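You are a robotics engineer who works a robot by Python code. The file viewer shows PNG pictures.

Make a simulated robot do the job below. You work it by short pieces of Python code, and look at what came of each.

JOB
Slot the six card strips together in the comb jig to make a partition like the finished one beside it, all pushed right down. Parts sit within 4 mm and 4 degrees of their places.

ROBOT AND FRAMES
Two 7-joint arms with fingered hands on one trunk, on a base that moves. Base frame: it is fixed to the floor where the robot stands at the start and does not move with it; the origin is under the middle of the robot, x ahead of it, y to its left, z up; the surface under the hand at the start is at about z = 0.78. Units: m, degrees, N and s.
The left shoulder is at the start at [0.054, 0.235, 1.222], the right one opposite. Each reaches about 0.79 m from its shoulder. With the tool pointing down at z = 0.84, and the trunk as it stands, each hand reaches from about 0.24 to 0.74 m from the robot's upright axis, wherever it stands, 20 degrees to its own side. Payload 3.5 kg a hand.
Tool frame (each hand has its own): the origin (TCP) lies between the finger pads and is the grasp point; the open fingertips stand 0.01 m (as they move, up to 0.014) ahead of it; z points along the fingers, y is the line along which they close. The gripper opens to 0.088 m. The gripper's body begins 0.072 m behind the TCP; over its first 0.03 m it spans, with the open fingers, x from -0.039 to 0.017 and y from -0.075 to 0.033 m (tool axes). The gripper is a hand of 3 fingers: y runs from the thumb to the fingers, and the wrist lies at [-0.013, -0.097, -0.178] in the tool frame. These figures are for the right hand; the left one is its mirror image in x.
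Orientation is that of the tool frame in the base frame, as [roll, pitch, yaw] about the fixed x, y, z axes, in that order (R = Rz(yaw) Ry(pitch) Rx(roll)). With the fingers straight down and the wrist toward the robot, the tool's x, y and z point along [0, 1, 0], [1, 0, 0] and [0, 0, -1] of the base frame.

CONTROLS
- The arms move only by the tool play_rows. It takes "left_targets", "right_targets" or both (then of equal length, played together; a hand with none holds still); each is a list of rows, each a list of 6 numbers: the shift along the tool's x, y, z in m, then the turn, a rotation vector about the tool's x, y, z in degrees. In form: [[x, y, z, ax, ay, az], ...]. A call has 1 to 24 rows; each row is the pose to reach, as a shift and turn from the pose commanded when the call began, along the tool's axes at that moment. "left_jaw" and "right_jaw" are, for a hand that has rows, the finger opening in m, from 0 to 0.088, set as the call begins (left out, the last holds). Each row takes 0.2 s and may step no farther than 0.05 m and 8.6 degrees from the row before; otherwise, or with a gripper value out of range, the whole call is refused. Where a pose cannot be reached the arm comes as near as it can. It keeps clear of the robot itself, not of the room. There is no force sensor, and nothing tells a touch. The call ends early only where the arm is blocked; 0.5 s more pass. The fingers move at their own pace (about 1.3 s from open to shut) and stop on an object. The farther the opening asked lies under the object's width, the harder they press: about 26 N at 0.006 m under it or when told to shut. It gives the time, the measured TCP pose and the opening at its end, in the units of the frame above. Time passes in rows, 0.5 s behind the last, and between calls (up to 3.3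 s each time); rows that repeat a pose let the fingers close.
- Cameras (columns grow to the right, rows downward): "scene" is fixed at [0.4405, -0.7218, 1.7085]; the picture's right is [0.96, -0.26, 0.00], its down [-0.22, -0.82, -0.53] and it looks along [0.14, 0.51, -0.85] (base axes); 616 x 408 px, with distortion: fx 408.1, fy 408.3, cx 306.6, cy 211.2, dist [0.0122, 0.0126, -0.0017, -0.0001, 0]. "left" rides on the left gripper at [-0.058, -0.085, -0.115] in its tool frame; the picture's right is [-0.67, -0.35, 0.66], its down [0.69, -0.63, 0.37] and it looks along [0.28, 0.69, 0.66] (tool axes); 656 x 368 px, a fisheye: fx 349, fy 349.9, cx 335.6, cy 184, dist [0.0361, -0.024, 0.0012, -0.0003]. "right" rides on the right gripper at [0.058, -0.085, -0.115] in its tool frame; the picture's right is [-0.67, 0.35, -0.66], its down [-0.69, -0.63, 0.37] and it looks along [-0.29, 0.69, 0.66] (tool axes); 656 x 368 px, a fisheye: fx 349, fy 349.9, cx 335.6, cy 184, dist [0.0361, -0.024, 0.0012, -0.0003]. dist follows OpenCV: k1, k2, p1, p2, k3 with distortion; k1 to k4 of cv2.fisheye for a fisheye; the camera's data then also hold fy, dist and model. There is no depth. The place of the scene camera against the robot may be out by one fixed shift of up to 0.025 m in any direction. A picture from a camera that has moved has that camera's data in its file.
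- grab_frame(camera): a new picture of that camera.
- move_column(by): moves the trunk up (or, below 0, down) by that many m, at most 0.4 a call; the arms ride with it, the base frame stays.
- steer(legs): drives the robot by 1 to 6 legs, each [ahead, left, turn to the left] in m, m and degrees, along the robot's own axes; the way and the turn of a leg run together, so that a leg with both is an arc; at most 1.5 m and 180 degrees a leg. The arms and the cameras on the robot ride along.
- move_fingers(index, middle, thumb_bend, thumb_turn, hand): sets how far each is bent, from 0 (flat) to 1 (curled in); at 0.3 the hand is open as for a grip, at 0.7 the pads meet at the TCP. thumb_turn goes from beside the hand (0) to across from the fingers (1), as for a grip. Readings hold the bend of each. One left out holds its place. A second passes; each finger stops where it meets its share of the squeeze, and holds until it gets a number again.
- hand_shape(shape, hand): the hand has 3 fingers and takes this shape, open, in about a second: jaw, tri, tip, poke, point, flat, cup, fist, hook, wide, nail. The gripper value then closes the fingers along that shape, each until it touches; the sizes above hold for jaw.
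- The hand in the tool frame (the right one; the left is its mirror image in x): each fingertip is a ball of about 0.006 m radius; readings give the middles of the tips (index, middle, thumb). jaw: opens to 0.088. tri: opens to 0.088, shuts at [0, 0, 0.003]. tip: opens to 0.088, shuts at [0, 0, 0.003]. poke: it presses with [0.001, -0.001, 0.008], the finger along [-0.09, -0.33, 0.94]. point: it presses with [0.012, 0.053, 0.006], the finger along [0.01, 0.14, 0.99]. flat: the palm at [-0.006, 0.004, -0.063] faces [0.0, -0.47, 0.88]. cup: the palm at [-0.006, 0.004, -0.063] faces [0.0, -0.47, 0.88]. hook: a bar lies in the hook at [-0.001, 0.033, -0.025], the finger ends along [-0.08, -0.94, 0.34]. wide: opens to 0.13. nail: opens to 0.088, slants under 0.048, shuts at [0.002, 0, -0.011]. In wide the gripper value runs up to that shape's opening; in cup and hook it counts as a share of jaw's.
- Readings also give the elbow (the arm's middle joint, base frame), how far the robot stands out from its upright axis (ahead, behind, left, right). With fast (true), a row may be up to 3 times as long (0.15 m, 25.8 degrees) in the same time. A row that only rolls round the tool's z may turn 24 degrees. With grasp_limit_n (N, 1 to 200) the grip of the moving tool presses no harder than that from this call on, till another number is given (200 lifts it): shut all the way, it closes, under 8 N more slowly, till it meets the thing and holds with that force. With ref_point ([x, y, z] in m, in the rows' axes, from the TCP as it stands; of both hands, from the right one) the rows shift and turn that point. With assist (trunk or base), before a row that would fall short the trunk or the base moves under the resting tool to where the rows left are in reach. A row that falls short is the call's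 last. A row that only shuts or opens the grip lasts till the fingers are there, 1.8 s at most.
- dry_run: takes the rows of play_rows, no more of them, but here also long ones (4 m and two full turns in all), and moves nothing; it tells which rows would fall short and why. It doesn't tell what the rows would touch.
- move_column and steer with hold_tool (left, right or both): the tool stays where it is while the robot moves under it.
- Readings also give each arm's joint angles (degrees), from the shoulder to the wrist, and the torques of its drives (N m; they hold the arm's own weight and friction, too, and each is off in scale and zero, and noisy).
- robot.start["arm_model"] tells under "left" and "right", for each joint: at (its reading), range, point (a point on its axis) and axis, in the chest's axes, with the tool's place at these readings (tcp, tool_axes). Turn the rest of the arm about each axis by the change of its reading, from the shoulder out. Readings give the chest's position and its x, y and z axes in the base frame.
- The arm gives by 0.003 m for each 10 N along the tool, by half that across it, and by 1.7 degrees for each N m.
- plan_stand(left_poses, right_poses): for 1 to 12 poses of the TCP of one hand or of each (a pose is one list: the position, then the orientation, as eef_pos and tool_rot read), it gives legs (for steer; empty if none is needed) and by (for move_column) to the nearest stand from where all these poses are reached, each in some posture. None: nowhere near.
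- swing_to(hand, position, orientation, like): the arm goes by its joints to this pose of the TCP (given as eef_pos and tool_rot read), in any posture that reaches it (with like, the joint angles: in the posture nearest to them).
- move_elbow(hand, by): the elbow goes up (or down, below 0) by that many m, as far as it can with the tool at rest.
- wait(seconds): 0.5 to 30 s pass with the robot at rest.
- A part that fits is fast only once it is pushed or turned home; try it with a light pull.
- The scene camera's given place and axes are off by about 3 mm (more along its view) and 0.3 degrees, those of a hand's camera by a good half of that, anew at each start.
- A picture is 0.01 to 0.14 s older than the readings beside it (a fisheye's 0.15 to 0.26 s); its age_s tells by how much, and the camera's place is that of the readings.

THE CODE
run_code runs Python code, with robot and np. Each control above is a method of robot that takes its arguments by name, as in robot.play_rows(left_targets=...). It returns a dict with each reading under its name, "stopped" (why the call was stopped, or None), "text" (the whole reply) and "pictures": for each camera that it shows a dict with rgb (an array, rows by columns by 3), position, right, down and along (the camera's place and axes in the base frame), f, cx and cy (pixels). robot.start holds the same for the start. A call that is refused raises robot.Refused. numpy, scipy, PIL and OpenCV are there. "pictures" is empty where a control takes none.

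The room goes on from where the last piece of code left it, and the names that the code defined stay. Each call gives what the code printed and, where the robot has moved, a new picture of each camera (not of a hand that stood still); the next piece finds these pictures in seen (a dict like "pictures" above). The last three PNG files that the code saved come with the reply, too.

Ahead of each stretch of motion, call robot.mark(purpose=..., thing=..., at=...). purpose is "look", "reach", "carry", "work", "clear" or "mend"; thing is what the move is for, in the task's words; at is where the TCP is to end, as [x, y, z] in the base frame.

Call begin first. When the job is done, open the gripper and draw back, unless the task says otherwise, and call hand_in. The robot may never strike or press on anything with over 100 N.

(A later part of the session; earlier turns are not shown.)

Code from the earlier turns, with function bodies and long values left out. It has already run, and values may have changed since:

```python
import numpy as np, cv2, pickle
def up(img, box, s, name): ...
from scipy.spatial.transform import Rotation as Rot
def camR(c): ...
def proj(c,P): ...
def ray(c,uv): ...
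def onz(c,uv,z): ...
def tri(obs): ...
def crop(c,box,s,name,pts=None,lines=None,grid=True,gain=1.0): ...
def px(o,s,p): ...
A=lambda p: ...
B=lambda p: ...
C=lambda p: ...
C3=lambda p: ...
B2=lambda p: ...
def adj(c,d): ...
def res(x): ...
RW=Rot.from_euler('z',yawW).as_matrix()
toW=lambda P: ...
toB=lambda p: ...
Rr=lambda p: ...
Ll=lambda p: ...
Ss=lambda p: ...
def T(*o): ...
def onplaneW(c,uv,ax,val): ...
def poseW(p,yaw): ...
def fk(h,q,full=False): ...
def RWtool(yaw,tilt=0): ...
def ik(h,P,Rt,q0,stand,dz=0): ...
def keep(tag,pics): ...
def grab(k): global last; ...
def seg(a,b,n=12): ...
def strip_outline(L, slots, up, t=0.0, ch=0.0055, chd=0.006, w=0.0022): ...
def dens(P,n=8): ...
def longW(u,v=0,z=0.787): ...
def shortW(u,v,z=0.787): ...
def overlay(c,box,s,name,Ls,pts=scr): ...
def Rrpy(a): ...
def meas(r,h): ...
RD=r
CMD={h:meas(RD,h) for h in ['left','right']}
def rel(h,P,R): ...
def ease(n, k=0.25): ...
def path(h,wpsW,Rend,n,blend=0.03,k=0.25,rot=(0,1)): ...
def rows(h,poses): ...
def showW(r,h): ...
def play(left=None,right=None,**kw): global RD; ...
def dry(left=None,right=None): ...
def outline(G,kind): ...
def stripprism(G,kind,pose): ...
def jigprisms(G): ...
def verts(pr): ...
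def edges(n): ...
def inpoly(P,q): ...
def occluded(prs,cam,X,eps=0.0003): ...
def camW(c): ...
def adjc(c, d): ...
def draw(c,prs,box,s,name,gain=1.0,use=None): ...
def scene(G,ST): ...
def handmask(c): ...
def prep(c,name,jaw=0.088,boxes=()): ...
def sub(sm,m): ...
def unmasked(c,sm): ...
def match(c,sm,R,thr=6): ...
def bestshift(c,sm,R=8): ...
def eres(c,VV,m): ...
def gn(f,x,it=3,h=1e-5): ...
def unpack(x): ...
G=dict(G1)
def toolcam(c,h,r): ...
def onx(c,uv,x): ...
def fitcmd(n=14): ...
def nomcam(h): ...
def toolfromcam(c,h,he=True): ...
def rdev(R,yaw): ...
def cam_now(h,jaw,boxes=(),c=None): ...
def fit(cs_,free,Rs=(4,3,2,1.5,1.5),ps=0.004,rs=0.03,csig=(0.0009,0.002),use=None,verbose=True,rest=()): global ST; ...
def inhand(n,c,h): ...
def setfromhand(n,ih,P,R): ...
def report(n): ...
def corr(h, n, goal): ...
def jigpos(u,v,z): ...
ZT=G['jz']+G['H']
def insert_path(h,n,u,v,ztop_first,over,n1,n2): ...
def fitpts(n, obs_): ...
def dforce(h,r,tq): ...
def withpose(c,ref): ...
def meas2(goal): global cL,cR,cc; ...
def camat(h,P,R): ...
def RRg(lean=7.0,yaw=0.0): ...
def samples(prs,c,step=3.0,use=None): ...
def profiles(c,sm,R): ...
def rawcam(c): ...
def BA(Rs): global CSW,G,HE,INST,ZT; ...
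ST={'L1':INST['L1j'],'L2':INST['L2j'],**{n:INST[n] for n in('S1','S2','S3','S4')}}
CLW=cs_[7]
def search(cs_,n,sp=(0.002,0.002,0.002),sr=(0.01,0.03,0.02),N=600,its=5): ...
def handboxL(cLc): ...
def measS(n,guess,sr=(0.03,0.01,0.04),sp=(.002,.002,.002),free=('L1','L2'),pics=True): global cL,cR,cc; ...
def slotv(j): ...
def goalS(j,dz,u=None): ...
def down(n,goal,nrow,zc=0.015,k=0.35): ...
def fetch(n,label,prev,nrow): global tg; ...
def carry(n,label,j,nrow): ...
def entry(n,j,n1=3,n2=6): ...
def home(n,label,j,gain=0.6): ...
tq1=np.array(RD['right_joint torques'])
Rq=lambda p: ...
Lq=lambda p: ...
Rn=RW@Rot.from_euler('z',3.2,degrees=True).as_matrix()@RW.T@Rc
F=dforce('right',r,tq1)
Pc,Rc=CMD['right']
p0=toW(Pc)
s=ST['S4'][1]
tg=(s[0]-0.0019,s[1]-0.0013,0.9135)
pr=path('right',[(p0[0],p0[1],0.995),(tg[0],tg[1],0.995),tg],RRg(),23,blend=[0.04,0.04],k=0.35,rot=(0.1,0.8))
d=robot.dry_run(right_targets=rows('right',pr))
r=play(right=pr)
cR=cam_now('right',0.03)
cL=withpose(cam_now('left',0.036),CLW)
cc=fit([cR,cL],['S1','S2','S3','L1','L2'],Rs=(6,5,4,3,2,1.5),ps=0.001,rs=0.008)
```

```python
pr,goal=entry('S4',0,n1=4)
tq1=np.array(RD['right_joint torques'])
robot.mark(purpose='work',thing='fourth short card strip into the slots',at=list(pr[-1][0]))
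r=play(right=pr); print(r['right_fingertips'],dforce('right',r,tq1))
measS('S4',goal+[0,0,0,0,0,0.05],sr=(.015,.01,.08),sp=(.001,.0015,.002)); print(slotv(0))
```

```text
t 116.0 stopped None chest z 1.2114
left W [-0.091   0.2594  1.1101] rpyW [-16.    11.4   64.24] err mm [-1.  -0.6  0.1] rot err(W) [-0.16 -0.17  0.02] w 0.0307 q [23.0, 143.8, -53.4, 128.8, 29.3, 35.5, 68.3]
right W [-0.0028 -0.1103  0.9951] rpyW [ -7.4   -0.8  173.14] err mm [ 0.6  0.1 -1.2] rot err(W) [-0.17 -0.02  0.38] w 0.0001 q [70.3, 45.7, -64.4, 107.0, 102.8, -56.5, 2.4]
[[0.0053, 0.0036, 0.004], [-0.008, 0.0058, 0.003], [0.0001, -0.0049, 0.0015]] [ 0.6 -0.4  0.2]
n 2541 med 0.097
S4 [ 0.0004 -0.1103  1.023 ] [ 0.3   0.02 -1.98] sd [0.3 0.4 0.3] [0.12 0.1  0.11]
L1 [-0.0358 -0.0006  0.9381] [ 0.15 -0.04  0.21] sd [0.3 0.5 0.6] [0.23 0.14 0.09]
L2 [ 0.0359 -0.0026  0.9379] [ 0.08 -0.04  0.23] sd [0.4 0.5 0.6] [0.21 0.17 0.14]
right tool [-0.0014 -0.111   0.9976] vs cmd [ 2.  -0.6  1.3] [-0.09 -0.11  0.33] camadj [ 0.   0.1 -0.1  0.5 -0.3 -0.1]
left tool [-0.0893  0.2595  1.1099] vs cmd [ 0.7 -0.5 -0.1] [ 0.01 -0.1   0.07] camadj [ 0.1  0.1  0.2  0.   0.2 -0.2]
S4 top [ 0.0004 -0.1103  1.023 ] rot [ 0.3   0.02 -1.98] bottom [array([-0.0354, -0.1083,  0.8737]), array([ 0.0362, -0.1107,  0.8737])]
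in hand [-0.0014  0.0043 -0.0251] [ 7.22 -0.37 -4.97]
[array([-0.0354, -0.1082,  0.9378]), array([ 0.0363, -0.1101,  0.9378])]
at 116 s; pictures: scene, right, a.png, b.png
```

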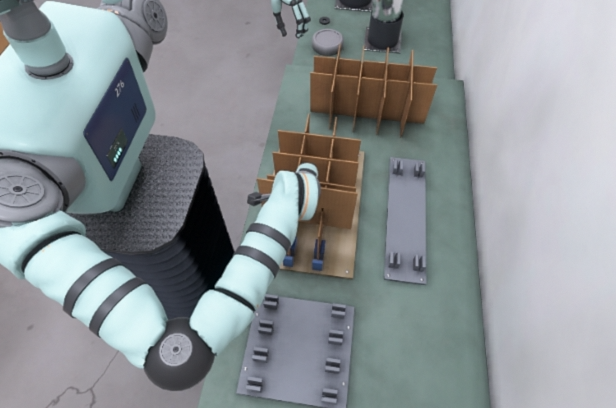

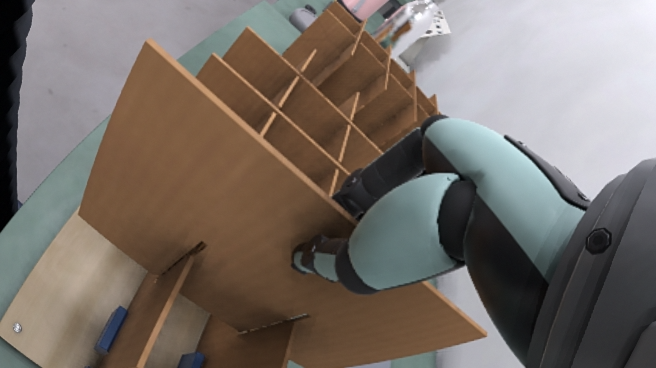

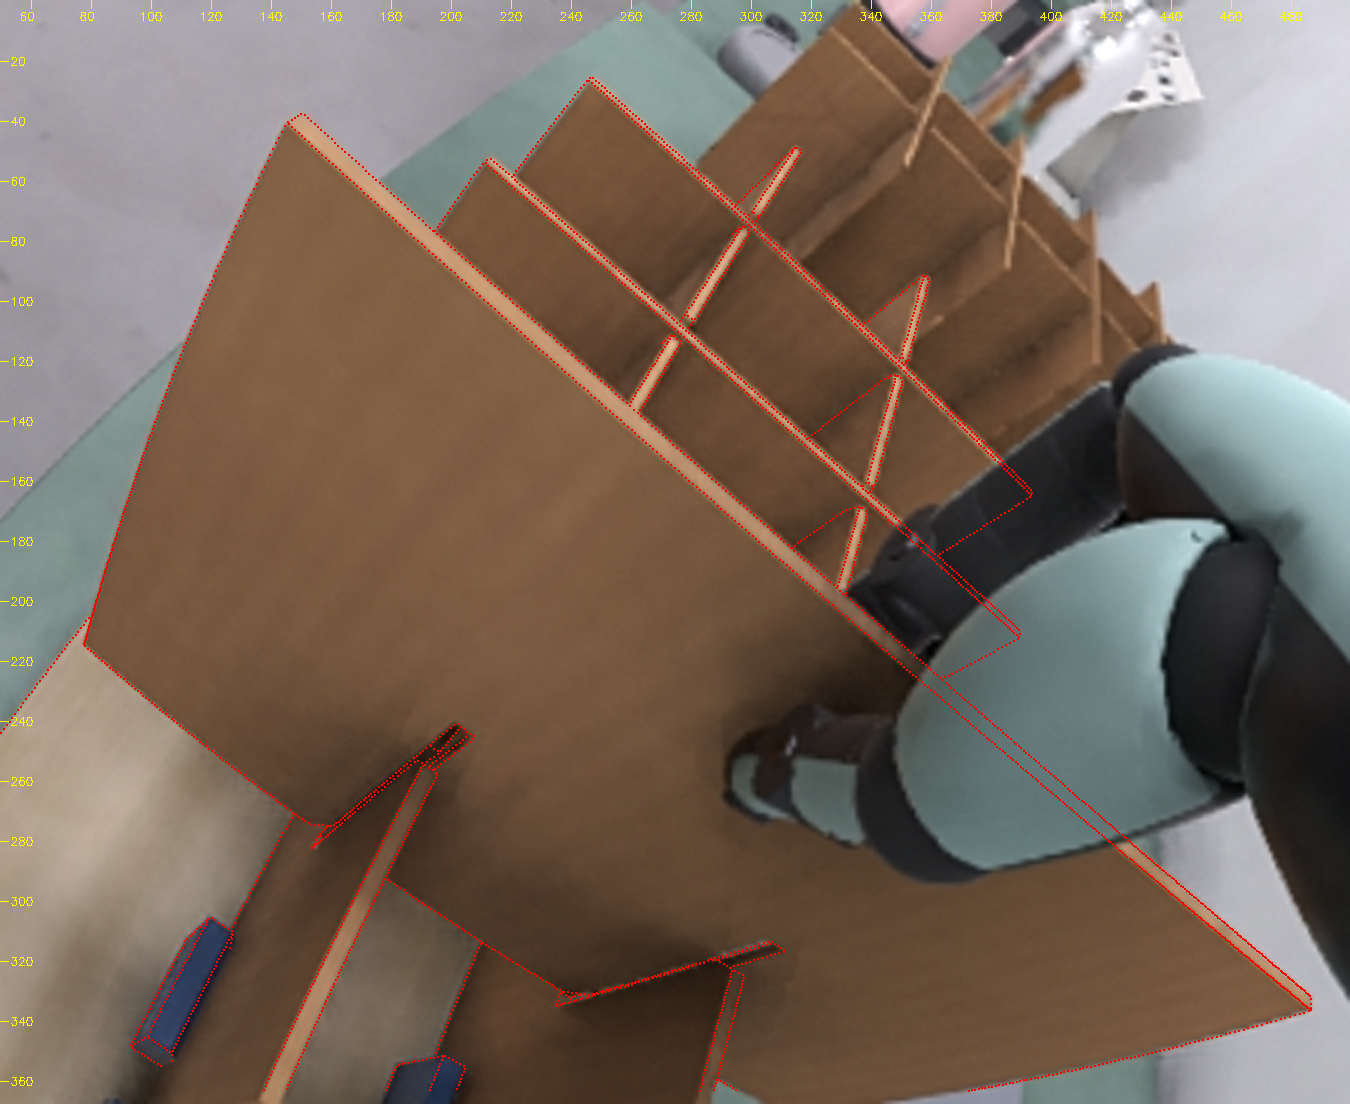

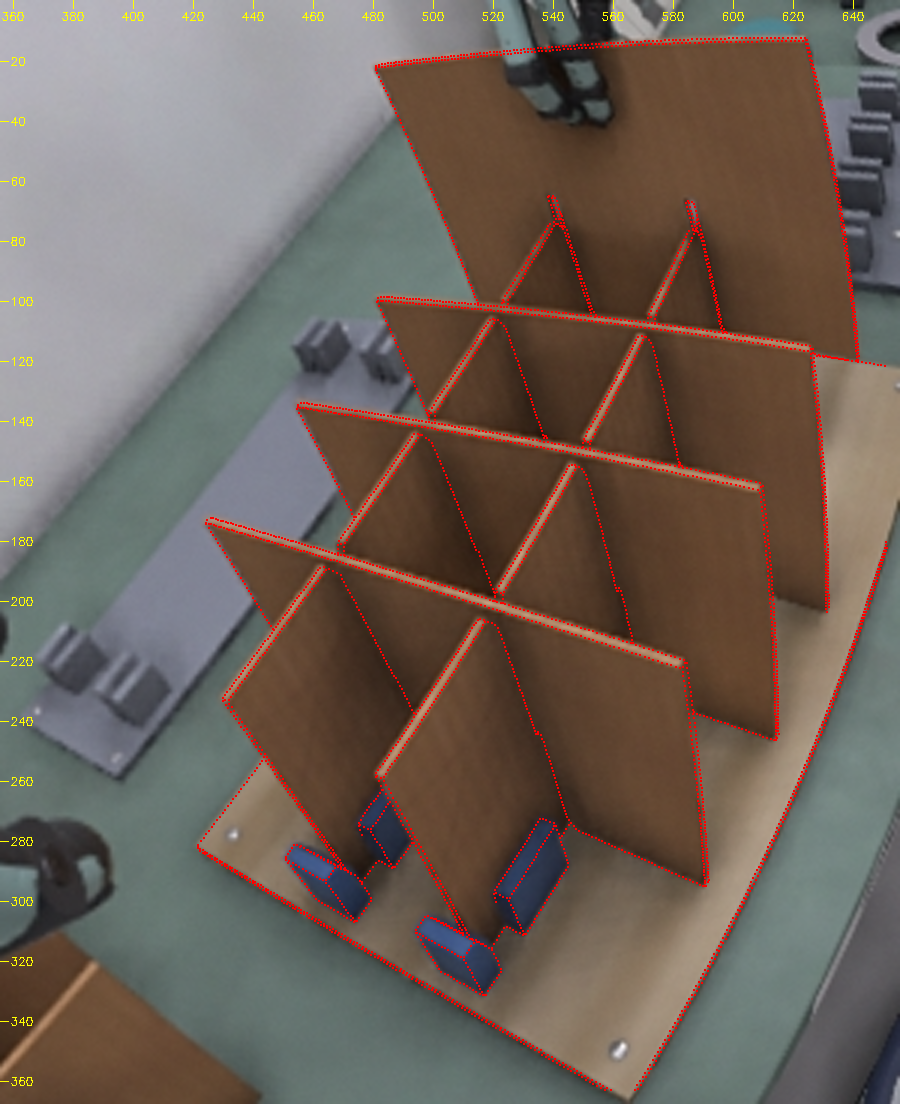

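```python
goal=goalS(0,0.060); p=ST['S4'][1]; z=goal[2]; goal=p+(goal-p)*0.7; goal[2]=z
pr=down('S4',goal,4,zc=0.006)
robot.mark(purpose='work',thing='fourth short card strip right down',at=list(pr[-1][0]-[0,0,0.062]))
r=play(right=pr); F=dforce('right',r,tq1); print(r['right_fingertips'],F)
measS('S4',goal,sr=(.005,.005,.015),sp=(.001,.001,.003),pics=False)
if F[2]<8 and abs(ST['S4'][1][2]-goal[2])<0.003:
    goal=jigpos(0,-1.5*G['p'],ZT-0.002); p=ST['S4'][1]; z=goal[2]; goal=p+(goal-p)*0.8; goal[2]=z; goal[5]=np.radians(1.5)
    pr=down('S4',goal,8,zc=0.035)
    r=play(right=pr); F=dforce('right',r,tq1); print(r['right_fingertips'],F)
    for n in('S1','S2','S3'): ST[n][1][5]*=0.5
    measS('S4',jigpos(0,-1.5*G['p'],ZT),sr=(.005,.005,.015),sp=(.001,.001,.002),free=())
    cc=fit(cc,['S1','S2','S3','S4','L1','L2'],Rs=(4,3,2,1.5,1.5),ps=0.0015,rs=0.012)
    draw(cc[0],scene(G,ST),(50,0,500,368),3,'a.png'); draw(cc[1],scene(G,ST),(356,0,656,368),3,'b.png')
```

```text
t 117.1 stopped None chest z 1.2114
left W [-0.091   0.2594  1.1101] rpyW [-16.    11.4   64.24] err mm [-1.  -0.6  0.1] rot err(W) [-0.16 -0.17  0.02] w 0.0307 q [23.0, 143.8, -53.4, 128.8, 29.3, 35.5, 68.3]
right W [-0.0022 -0.1102  0.9713] rpyW [ -7.4   -0.9  173.54] err mm [ 1.2 -0.4 -0.1] rot err(W) [ 0.05  0.09 -0.11] w 0.0001 q [67.7, 44.3, -65.2, 105.4, 100.9, -55.1, -0.5]
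[[0.0053, 0.0036, 0.004], [-0.008, 0.0058, 0.003], [0.0001, -0.0049, 0.0015]] [ 0.9 -0.5  0.2]
n 2501 med 0.096
S4 [ 0.0003 -0.11    0.9985] [ 0.36  0.02 -1.59] sd [0.3 0.4 0.3] [0.12 0.11 0.11]
L1 [-0.0359 -0.0008  0.938 ] [ 0.2  -0.05  0.25] sd [0.2 0.5 0.5] [0.21 0.19 0.09]
L2 [ 0.0359 -0.0025  0.938 ] [ 0.09 -0.03  0.27] sd [0.4 0.5 0.5] [0.2  0.18 0.15]
right tool [-0.0015 -0.1108  0.9731] vs cmd [ 1.8 -1.   1.7] [ 0.1  -0.05 -0.  ] camadj [ 0.1  0.1 -0.2  0.7 -0.2 -0.1]
left tool [-0.0895  0.2594  1.1098] vs cmd [ 0.5 -0.6 -0.2] [ 0.01 -0.13  0.08] camadj [ 0.1  0.1  0.   0.2 -0.1 -0.2]
S4 top [ 0.0003 -0.11    0.9985] rot [ 0.36  0.02 -1.59] bottom [array([-0.0356, -0.1081,  0.8492]), array([ 0.0361, -0.1101,  0.8492])]
in hand [-0.0014  0.0042 -0.0251] [ 7.13 -0.43 -4.81]
t 119.2 stopped None chest z 1.2114
left W [-0.0918  0.2587  1.1108] rpyW [-16.1   11.4   64.24] err mm [-1.8 -1.3  0.8] rot err(W) [-0.2  -0.26  0.04] w 0.0307 q [23.0, 143.7, -53.3, 128.8, 29.3, 35.4, 68.4]
right W [-0.0024 -0.1093  0.911 ] rpyW [ -6.9   -0.8  176.64] err mm [0.4 0.3 2.1] rot err(W) [-0.17  0.04 -0.1 ] w 0.0001 q [61.9, 40.1, -66.7, 99.0, 100.1, -53.1, -11.3]
[[0.0063, 0.0025, 0.0037], [-0.0128, 0.0049, 0.0024], [-0.0003, -0.0066, 0.0027]] [0.1 0.5 5. ]
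S4 top [-0.0001 -0.11    0.9378] rot [ 0.46 -0.07  0.53] bottom [array([-0.0358, -0.1091,  0.7885]), array([ 0.0359, -0.1085,  0.7886])]
in hand [-0.0014  0.0032 -0.0255] [ 6.57 -0.54 -3.92]
n 2606 med 0.094
S1 [-0.0012  0.1055  0.9381] [ 0.09 -0.06 -0.14] sd [0.8 0.4 0.5] [0.22 0.34 0.23]
S2 [-0.0004  0.0339  0.9381] [ 0.13  0.09 -0.13] sd [0.7 0.5 0.4] [0.33 0.33 0.28]
S3 [-0.     -0.0378  0.9381] [ 0.08  0.   -0.28] sd [0.4 0.5 0.4] [0.39 0.2  0.27]
S4 [ 0.     -0.11    0.9381] [ 0.46 -0.05  0.53] sd [0.4 0.4 0.4] [0.17 0.15 0.15]
L1 [-0.0357 -0.0023  0.9382] [ 0.07 -0.06  0.22] sd [0.3 0.3 0.5] [0.21 0.21 0.11]
L2 [ 0.0363 -0.0016  0.938 ] [ 0.01 -0.06  0.24] sd [0.8 0.7 0.7] [0.27 0.42 0.3 ]
right tool [-0.0017 -0.1099  0.9124] vs cmd [ 1.1 -0.3  3.5] [-0.06 -0.03 -0.08] camadj [ 0.3 -0.  -0.1  0.  -0.2  0.2]
left tool [-0.0895  0.2595  1.1098] vs cmd [ 0.5 -0.5 -0.2] [ 0.   -0.12  0.05] camadj [-0.1 -0.1 -0.  -0.2 -0.1 -0.7]
at 119 s; pictures: scene, right, a.png, b.png
```

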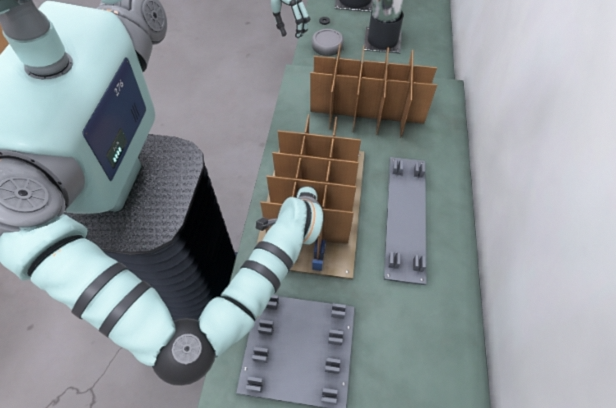

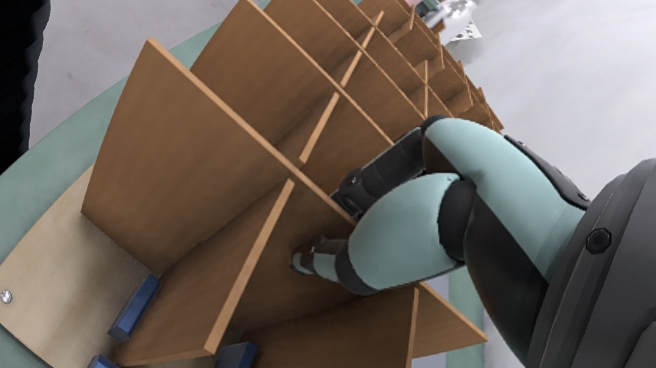

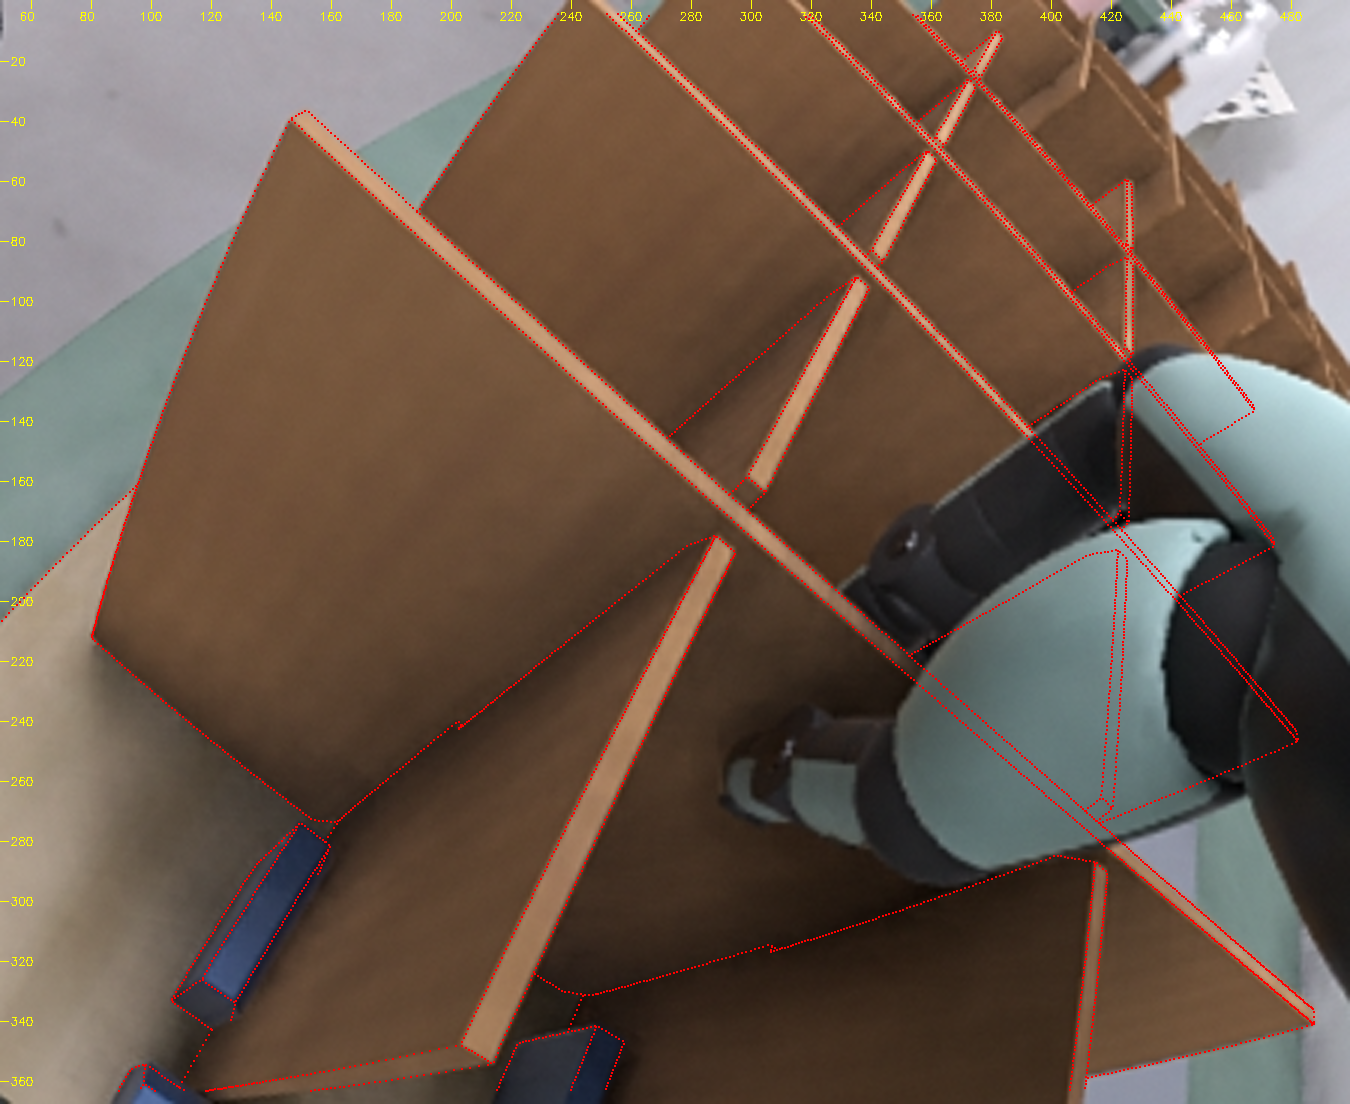

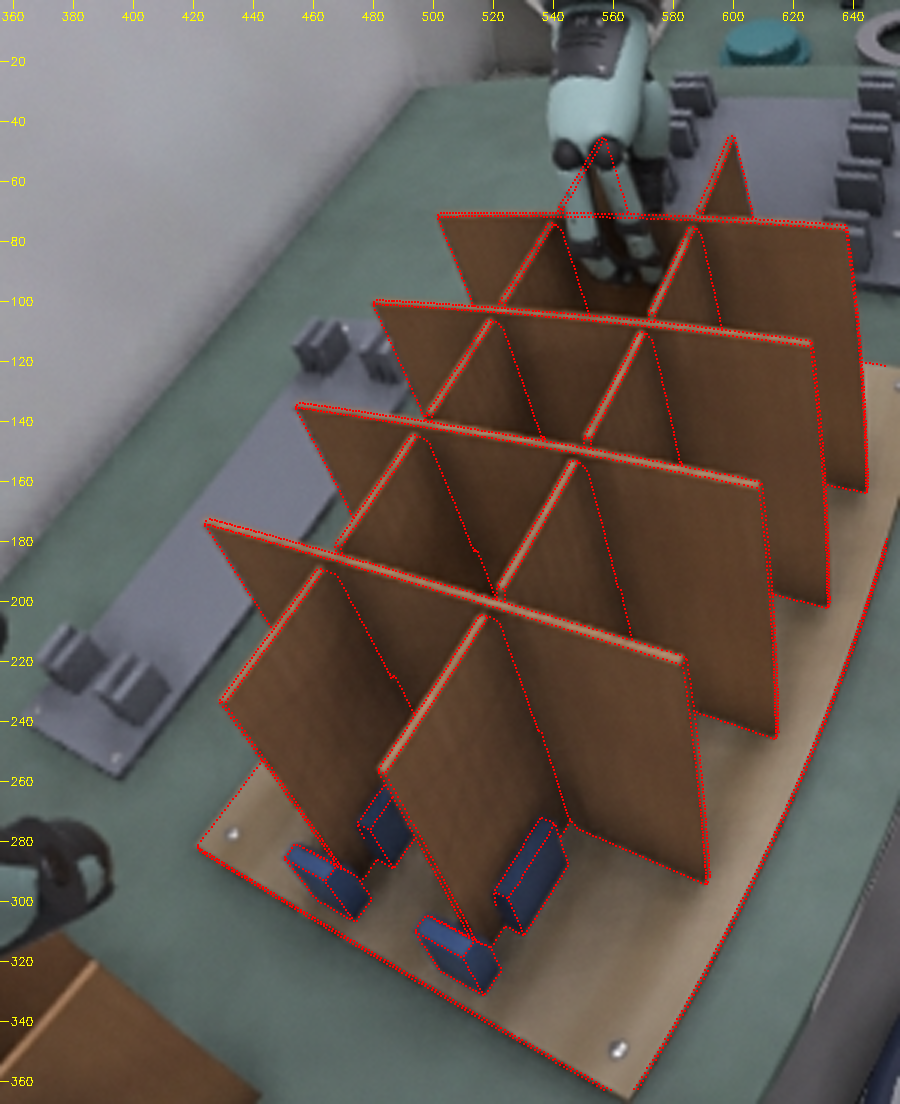

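```python
Pc,Rc=CMD['right']; p0=toW(Pc); end=(-0.02,-0.28,1.08)
pr=path('right',[(p0[0],p0[1],1.0),end],Rc,11,blend=0.045,k=0.35)
d=robot.dry_run(right_targets=rows('right',pr)); print(d['text'][:40]); assert 'every row is in reach' in d['text']
robot.mark(purpose='clear',thing='fourth short card strip',at=list(toB(end)))
play(right=[CMD['right']],right_jaw=0.03)
r=play(right=pr)
cR=cam_now('right',0.03); cL=withpose(cam_now('left',0.036),CLW); cS=cam_now('scene',0,boxes=[(200,245,310,350),(100,300,290,408)])
cc=fit([cR,cL,cS],['S1','S2','S3','S4','L1','L2'],Rs=(4,3,2,1.5,1.5),ps=0.002,rs=0.015)
nom={'L1':(-.5,0),'L2':(.5,0),'S1':(0,1.5),'S2':(0,.5),'S3':(0,-.5),'S4':(0,-1.5)}
for n,(a,b) in nom.items():
    e=ST[n][1]-jigpos(a*G['p'],b*G['p'],ZT); print(n,'off mm',(e[:3]*1000).round(1),'deg',np.degrees(e[3:]).round(2))
draw(cc[0],scene(G,ST),(100,0,500,330),3,'a.png'); crop(cL,(200,0,656,368),3,'b.png',grid=False); crop(cS,(230,20,460,300),4,'c.png',grid=False)
```

```text
every row is in reach
right fingertips a
t 120.8 stopped None chest z 1.2092
left W [-0.09    0.2585  1.1095] rpyW [-16.    11.4   64.24] err mm [-0.  -1.5 -0.5] rot err(W) [-0.16 -0.17  0.02] w 0.0307 q [23.0, 143.8, -53.3, 128.8, 29.3, 35.5, 68.4]
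right W [-0.0014 -0.1098  0.9088] rpyW [ -6.8   -0.9  176.54] err mm [ 1.3 -0.2 -0.1] rot err(W) [-0.27  0.15 -0.2 ] w 0.0312 q [61.7, 40.1, -66.8, 98.9, 99.9, -53.1, -11.4]
t 124.1 stopped None chest z 1.21
left W [-0.0902  0.258   1.11  ] rpyW [-15.8   11.3   64.34] err mm [-0.2 -2.   0. ] rot err(W) [ 0.01 -0.04  0.08] w 0.0307 q [23.0, 143.7, -53.3, 128.8, 29.3, 35.4, 68.4]
right W [-0.0195 -0.2785  1.0789] rpyW [ -6.8   -0.9  176.54] err mm [ 0.5  1.5 -1.1] rot err(W) [-0.27  0.15 -0.2 ] w 0.0314 q [64.0, 75.0, -49.7, 114.9, 137.6, -69.8, -19.4]
n 3234 med 0.099
S1 [-0.0005  0.1047  0.9376] [ 0.02 -0.14  0.17] sd [0.6 0.4 0.6] [0.61 0.38 0.24]
S2 [-0.0002  0.0332  0.9378] [0.33 0.1  0.12] sd [0.6 0.5 0.5] [0.34 0.37 0.29]
S3 [-0.     -0.0383  0.9379] [0.27 0.11 0.08] sd [0.5 0.5 0.5] [0.44 0.36 0.34]
S4 [ 0.0002 -0.1102  0.9378] [ 0.45 -0.01  0.5 ] sd [0.5 0.5 0.5] [0.27 0.26 0.25]
L1 [-0.0357 -0.0022  0.9381] [ 0.18 -0.06  0.22] sd [0.4 0.7 0.8] [0.31 0.27 0.14]
L2 [ 0.0359 -0.0019  0.9381] [ 0.14 -0.11  0.25] sd [0.5 0.6 0.7] [0.3  0.45 0.17]
right tool [-0.0182 -0.279   1.0789] vs cmd [ 1.8  1.  -1.1] [-0.19  0.02 -0.07] camadj [ 0.4  0.7 -0.4 -2.4  1.2 -0.6]
left tool [-0.0893  0.2589  1.1099] vs cmd [ 0.7 -1.1 -0.1] [ 0.02 -0.12  0.06] camadj [ 0.5 -0.1  0.6  0.2  0.5 -0.5]
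L1 off mm [-0.6 -0.3  0.1] deg [ 0.18 -0.06  0.07]
L2 off mm [-0.7 -0.1  0. ] deg [ 0.14 -0.11  0.1 ]
S1 off mm [-0.9 -1.  -0.4] deg [ 0.02 -0.14  0.02]
S2 off mm [-0.9 -0.8 -0.2] deg [ 0.33  0.1  -0.03]
S3 off mm [-0.8 -0.6 -0.1] deg [ 0.27  0.11 -0.07]
S4 off mm [-0.9 -0.9 -0.2] deg [ 0.45 -0.01  0.34]
at 124 s; pictures: scene, right, a.png, b.png, c.png
```

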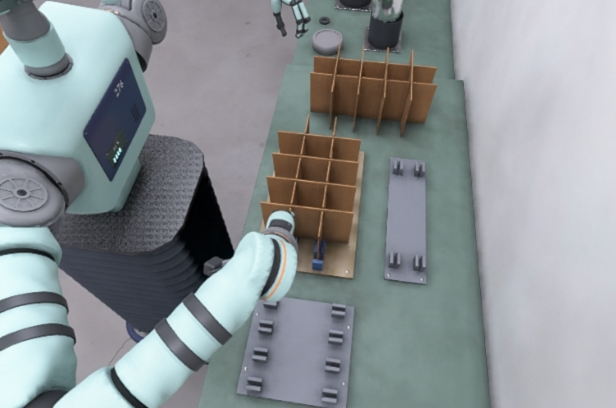

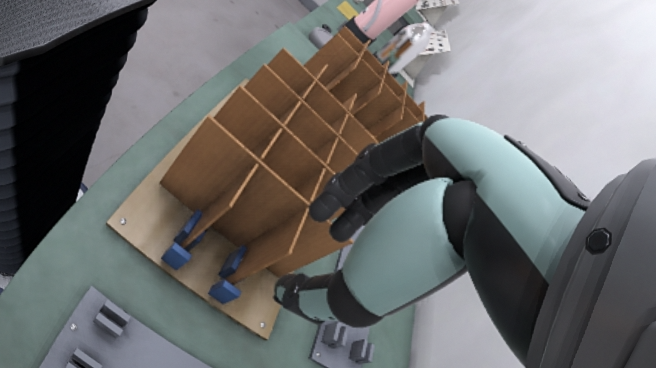

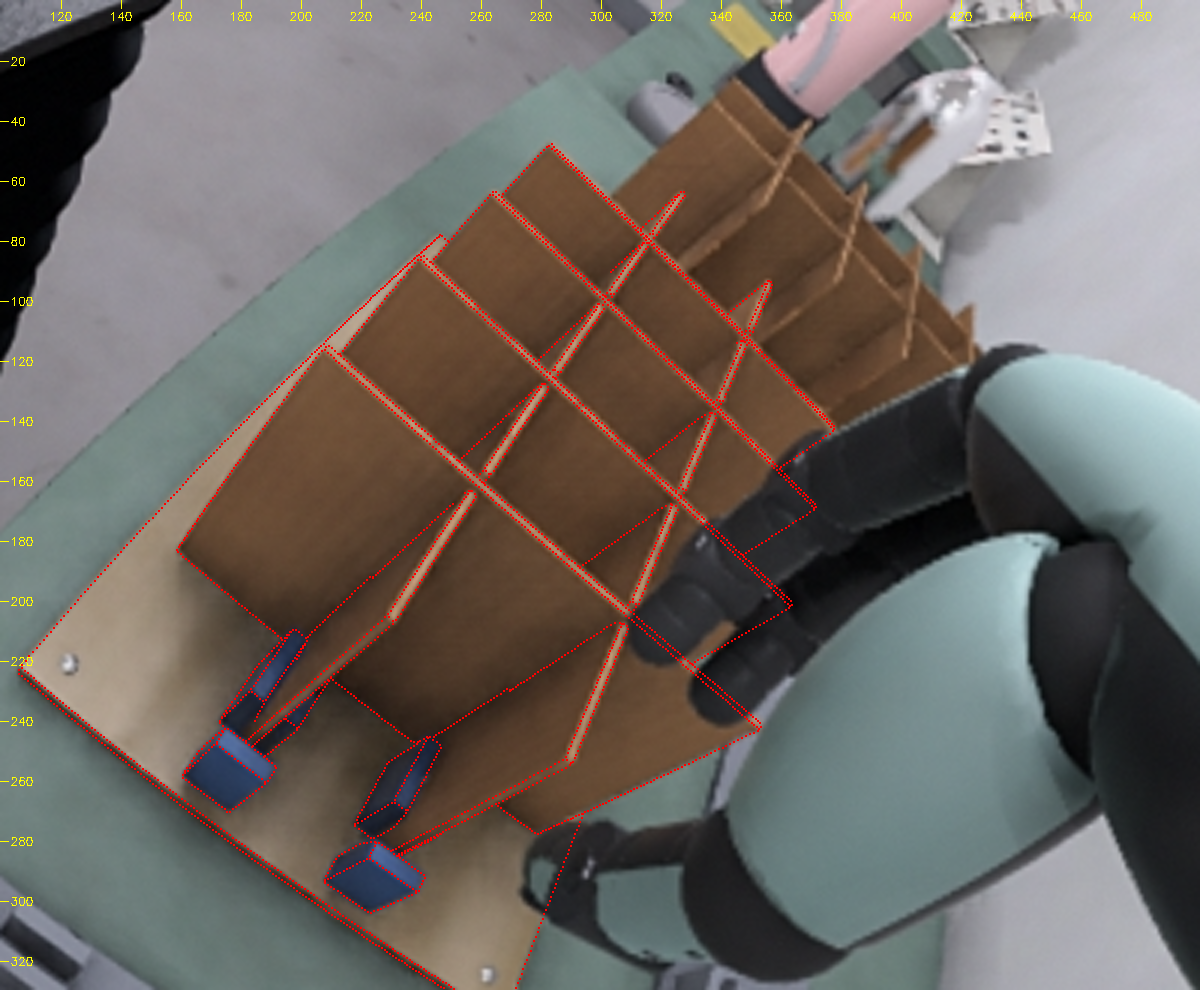

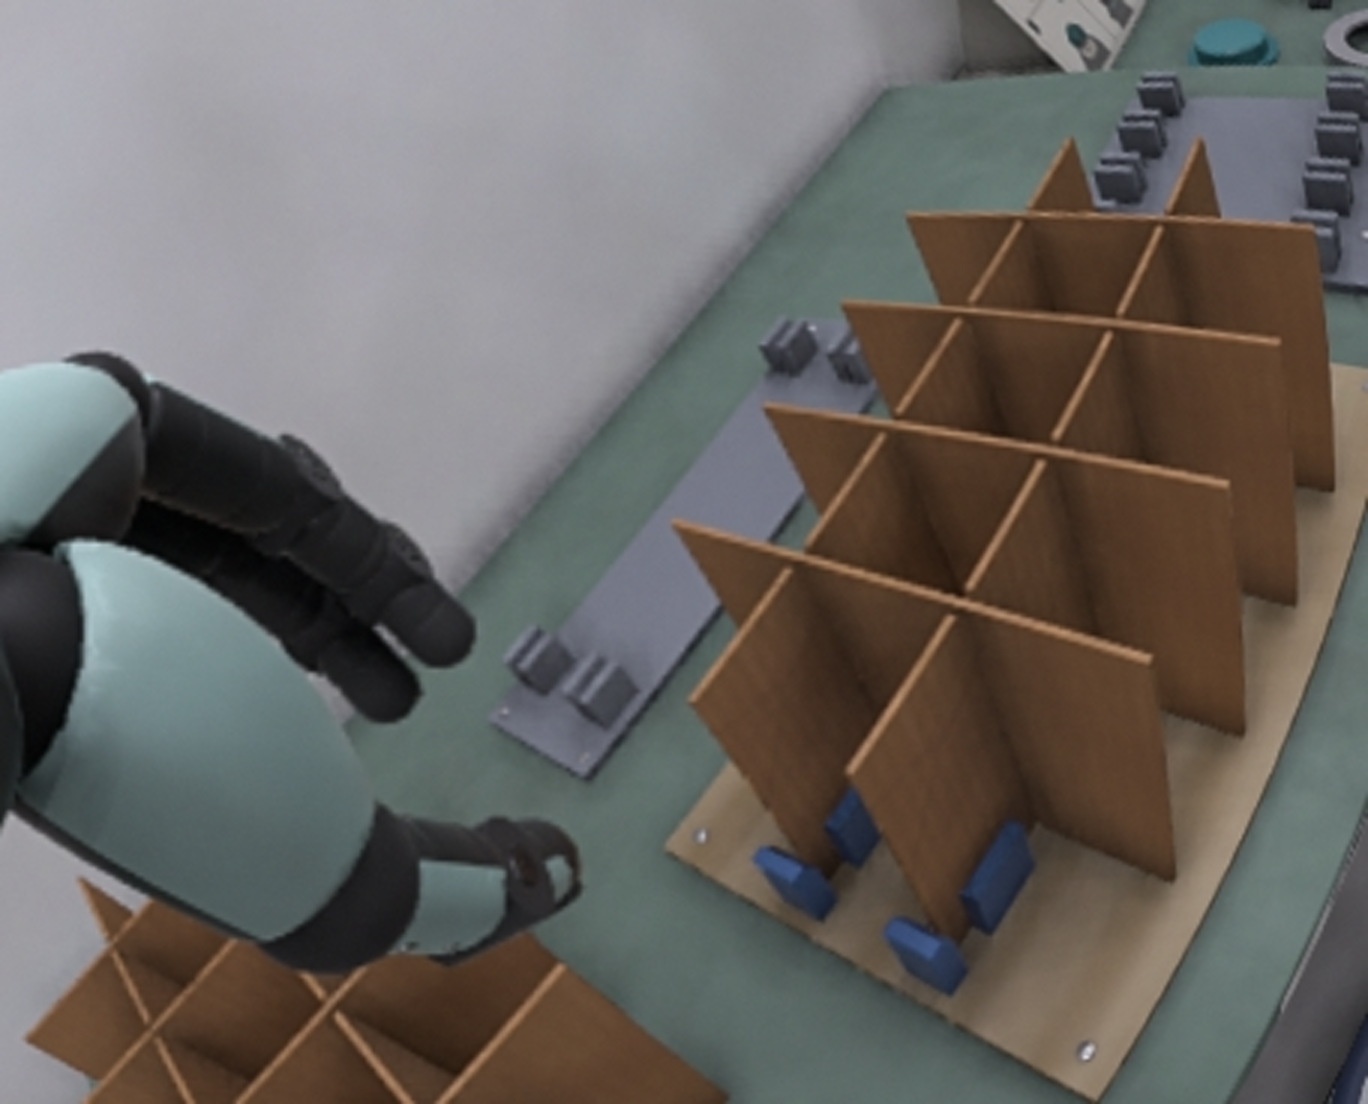

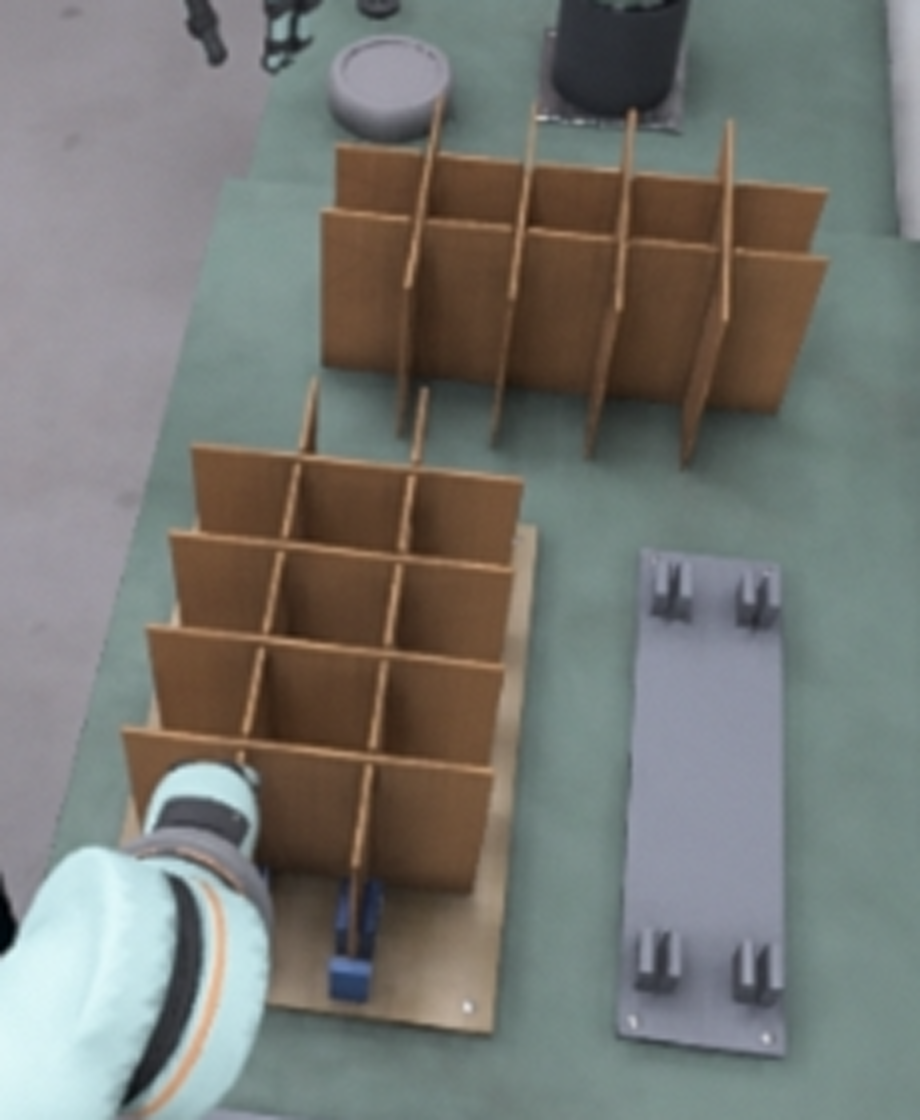

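Request:
hand_in()

```text
Handed in.
```

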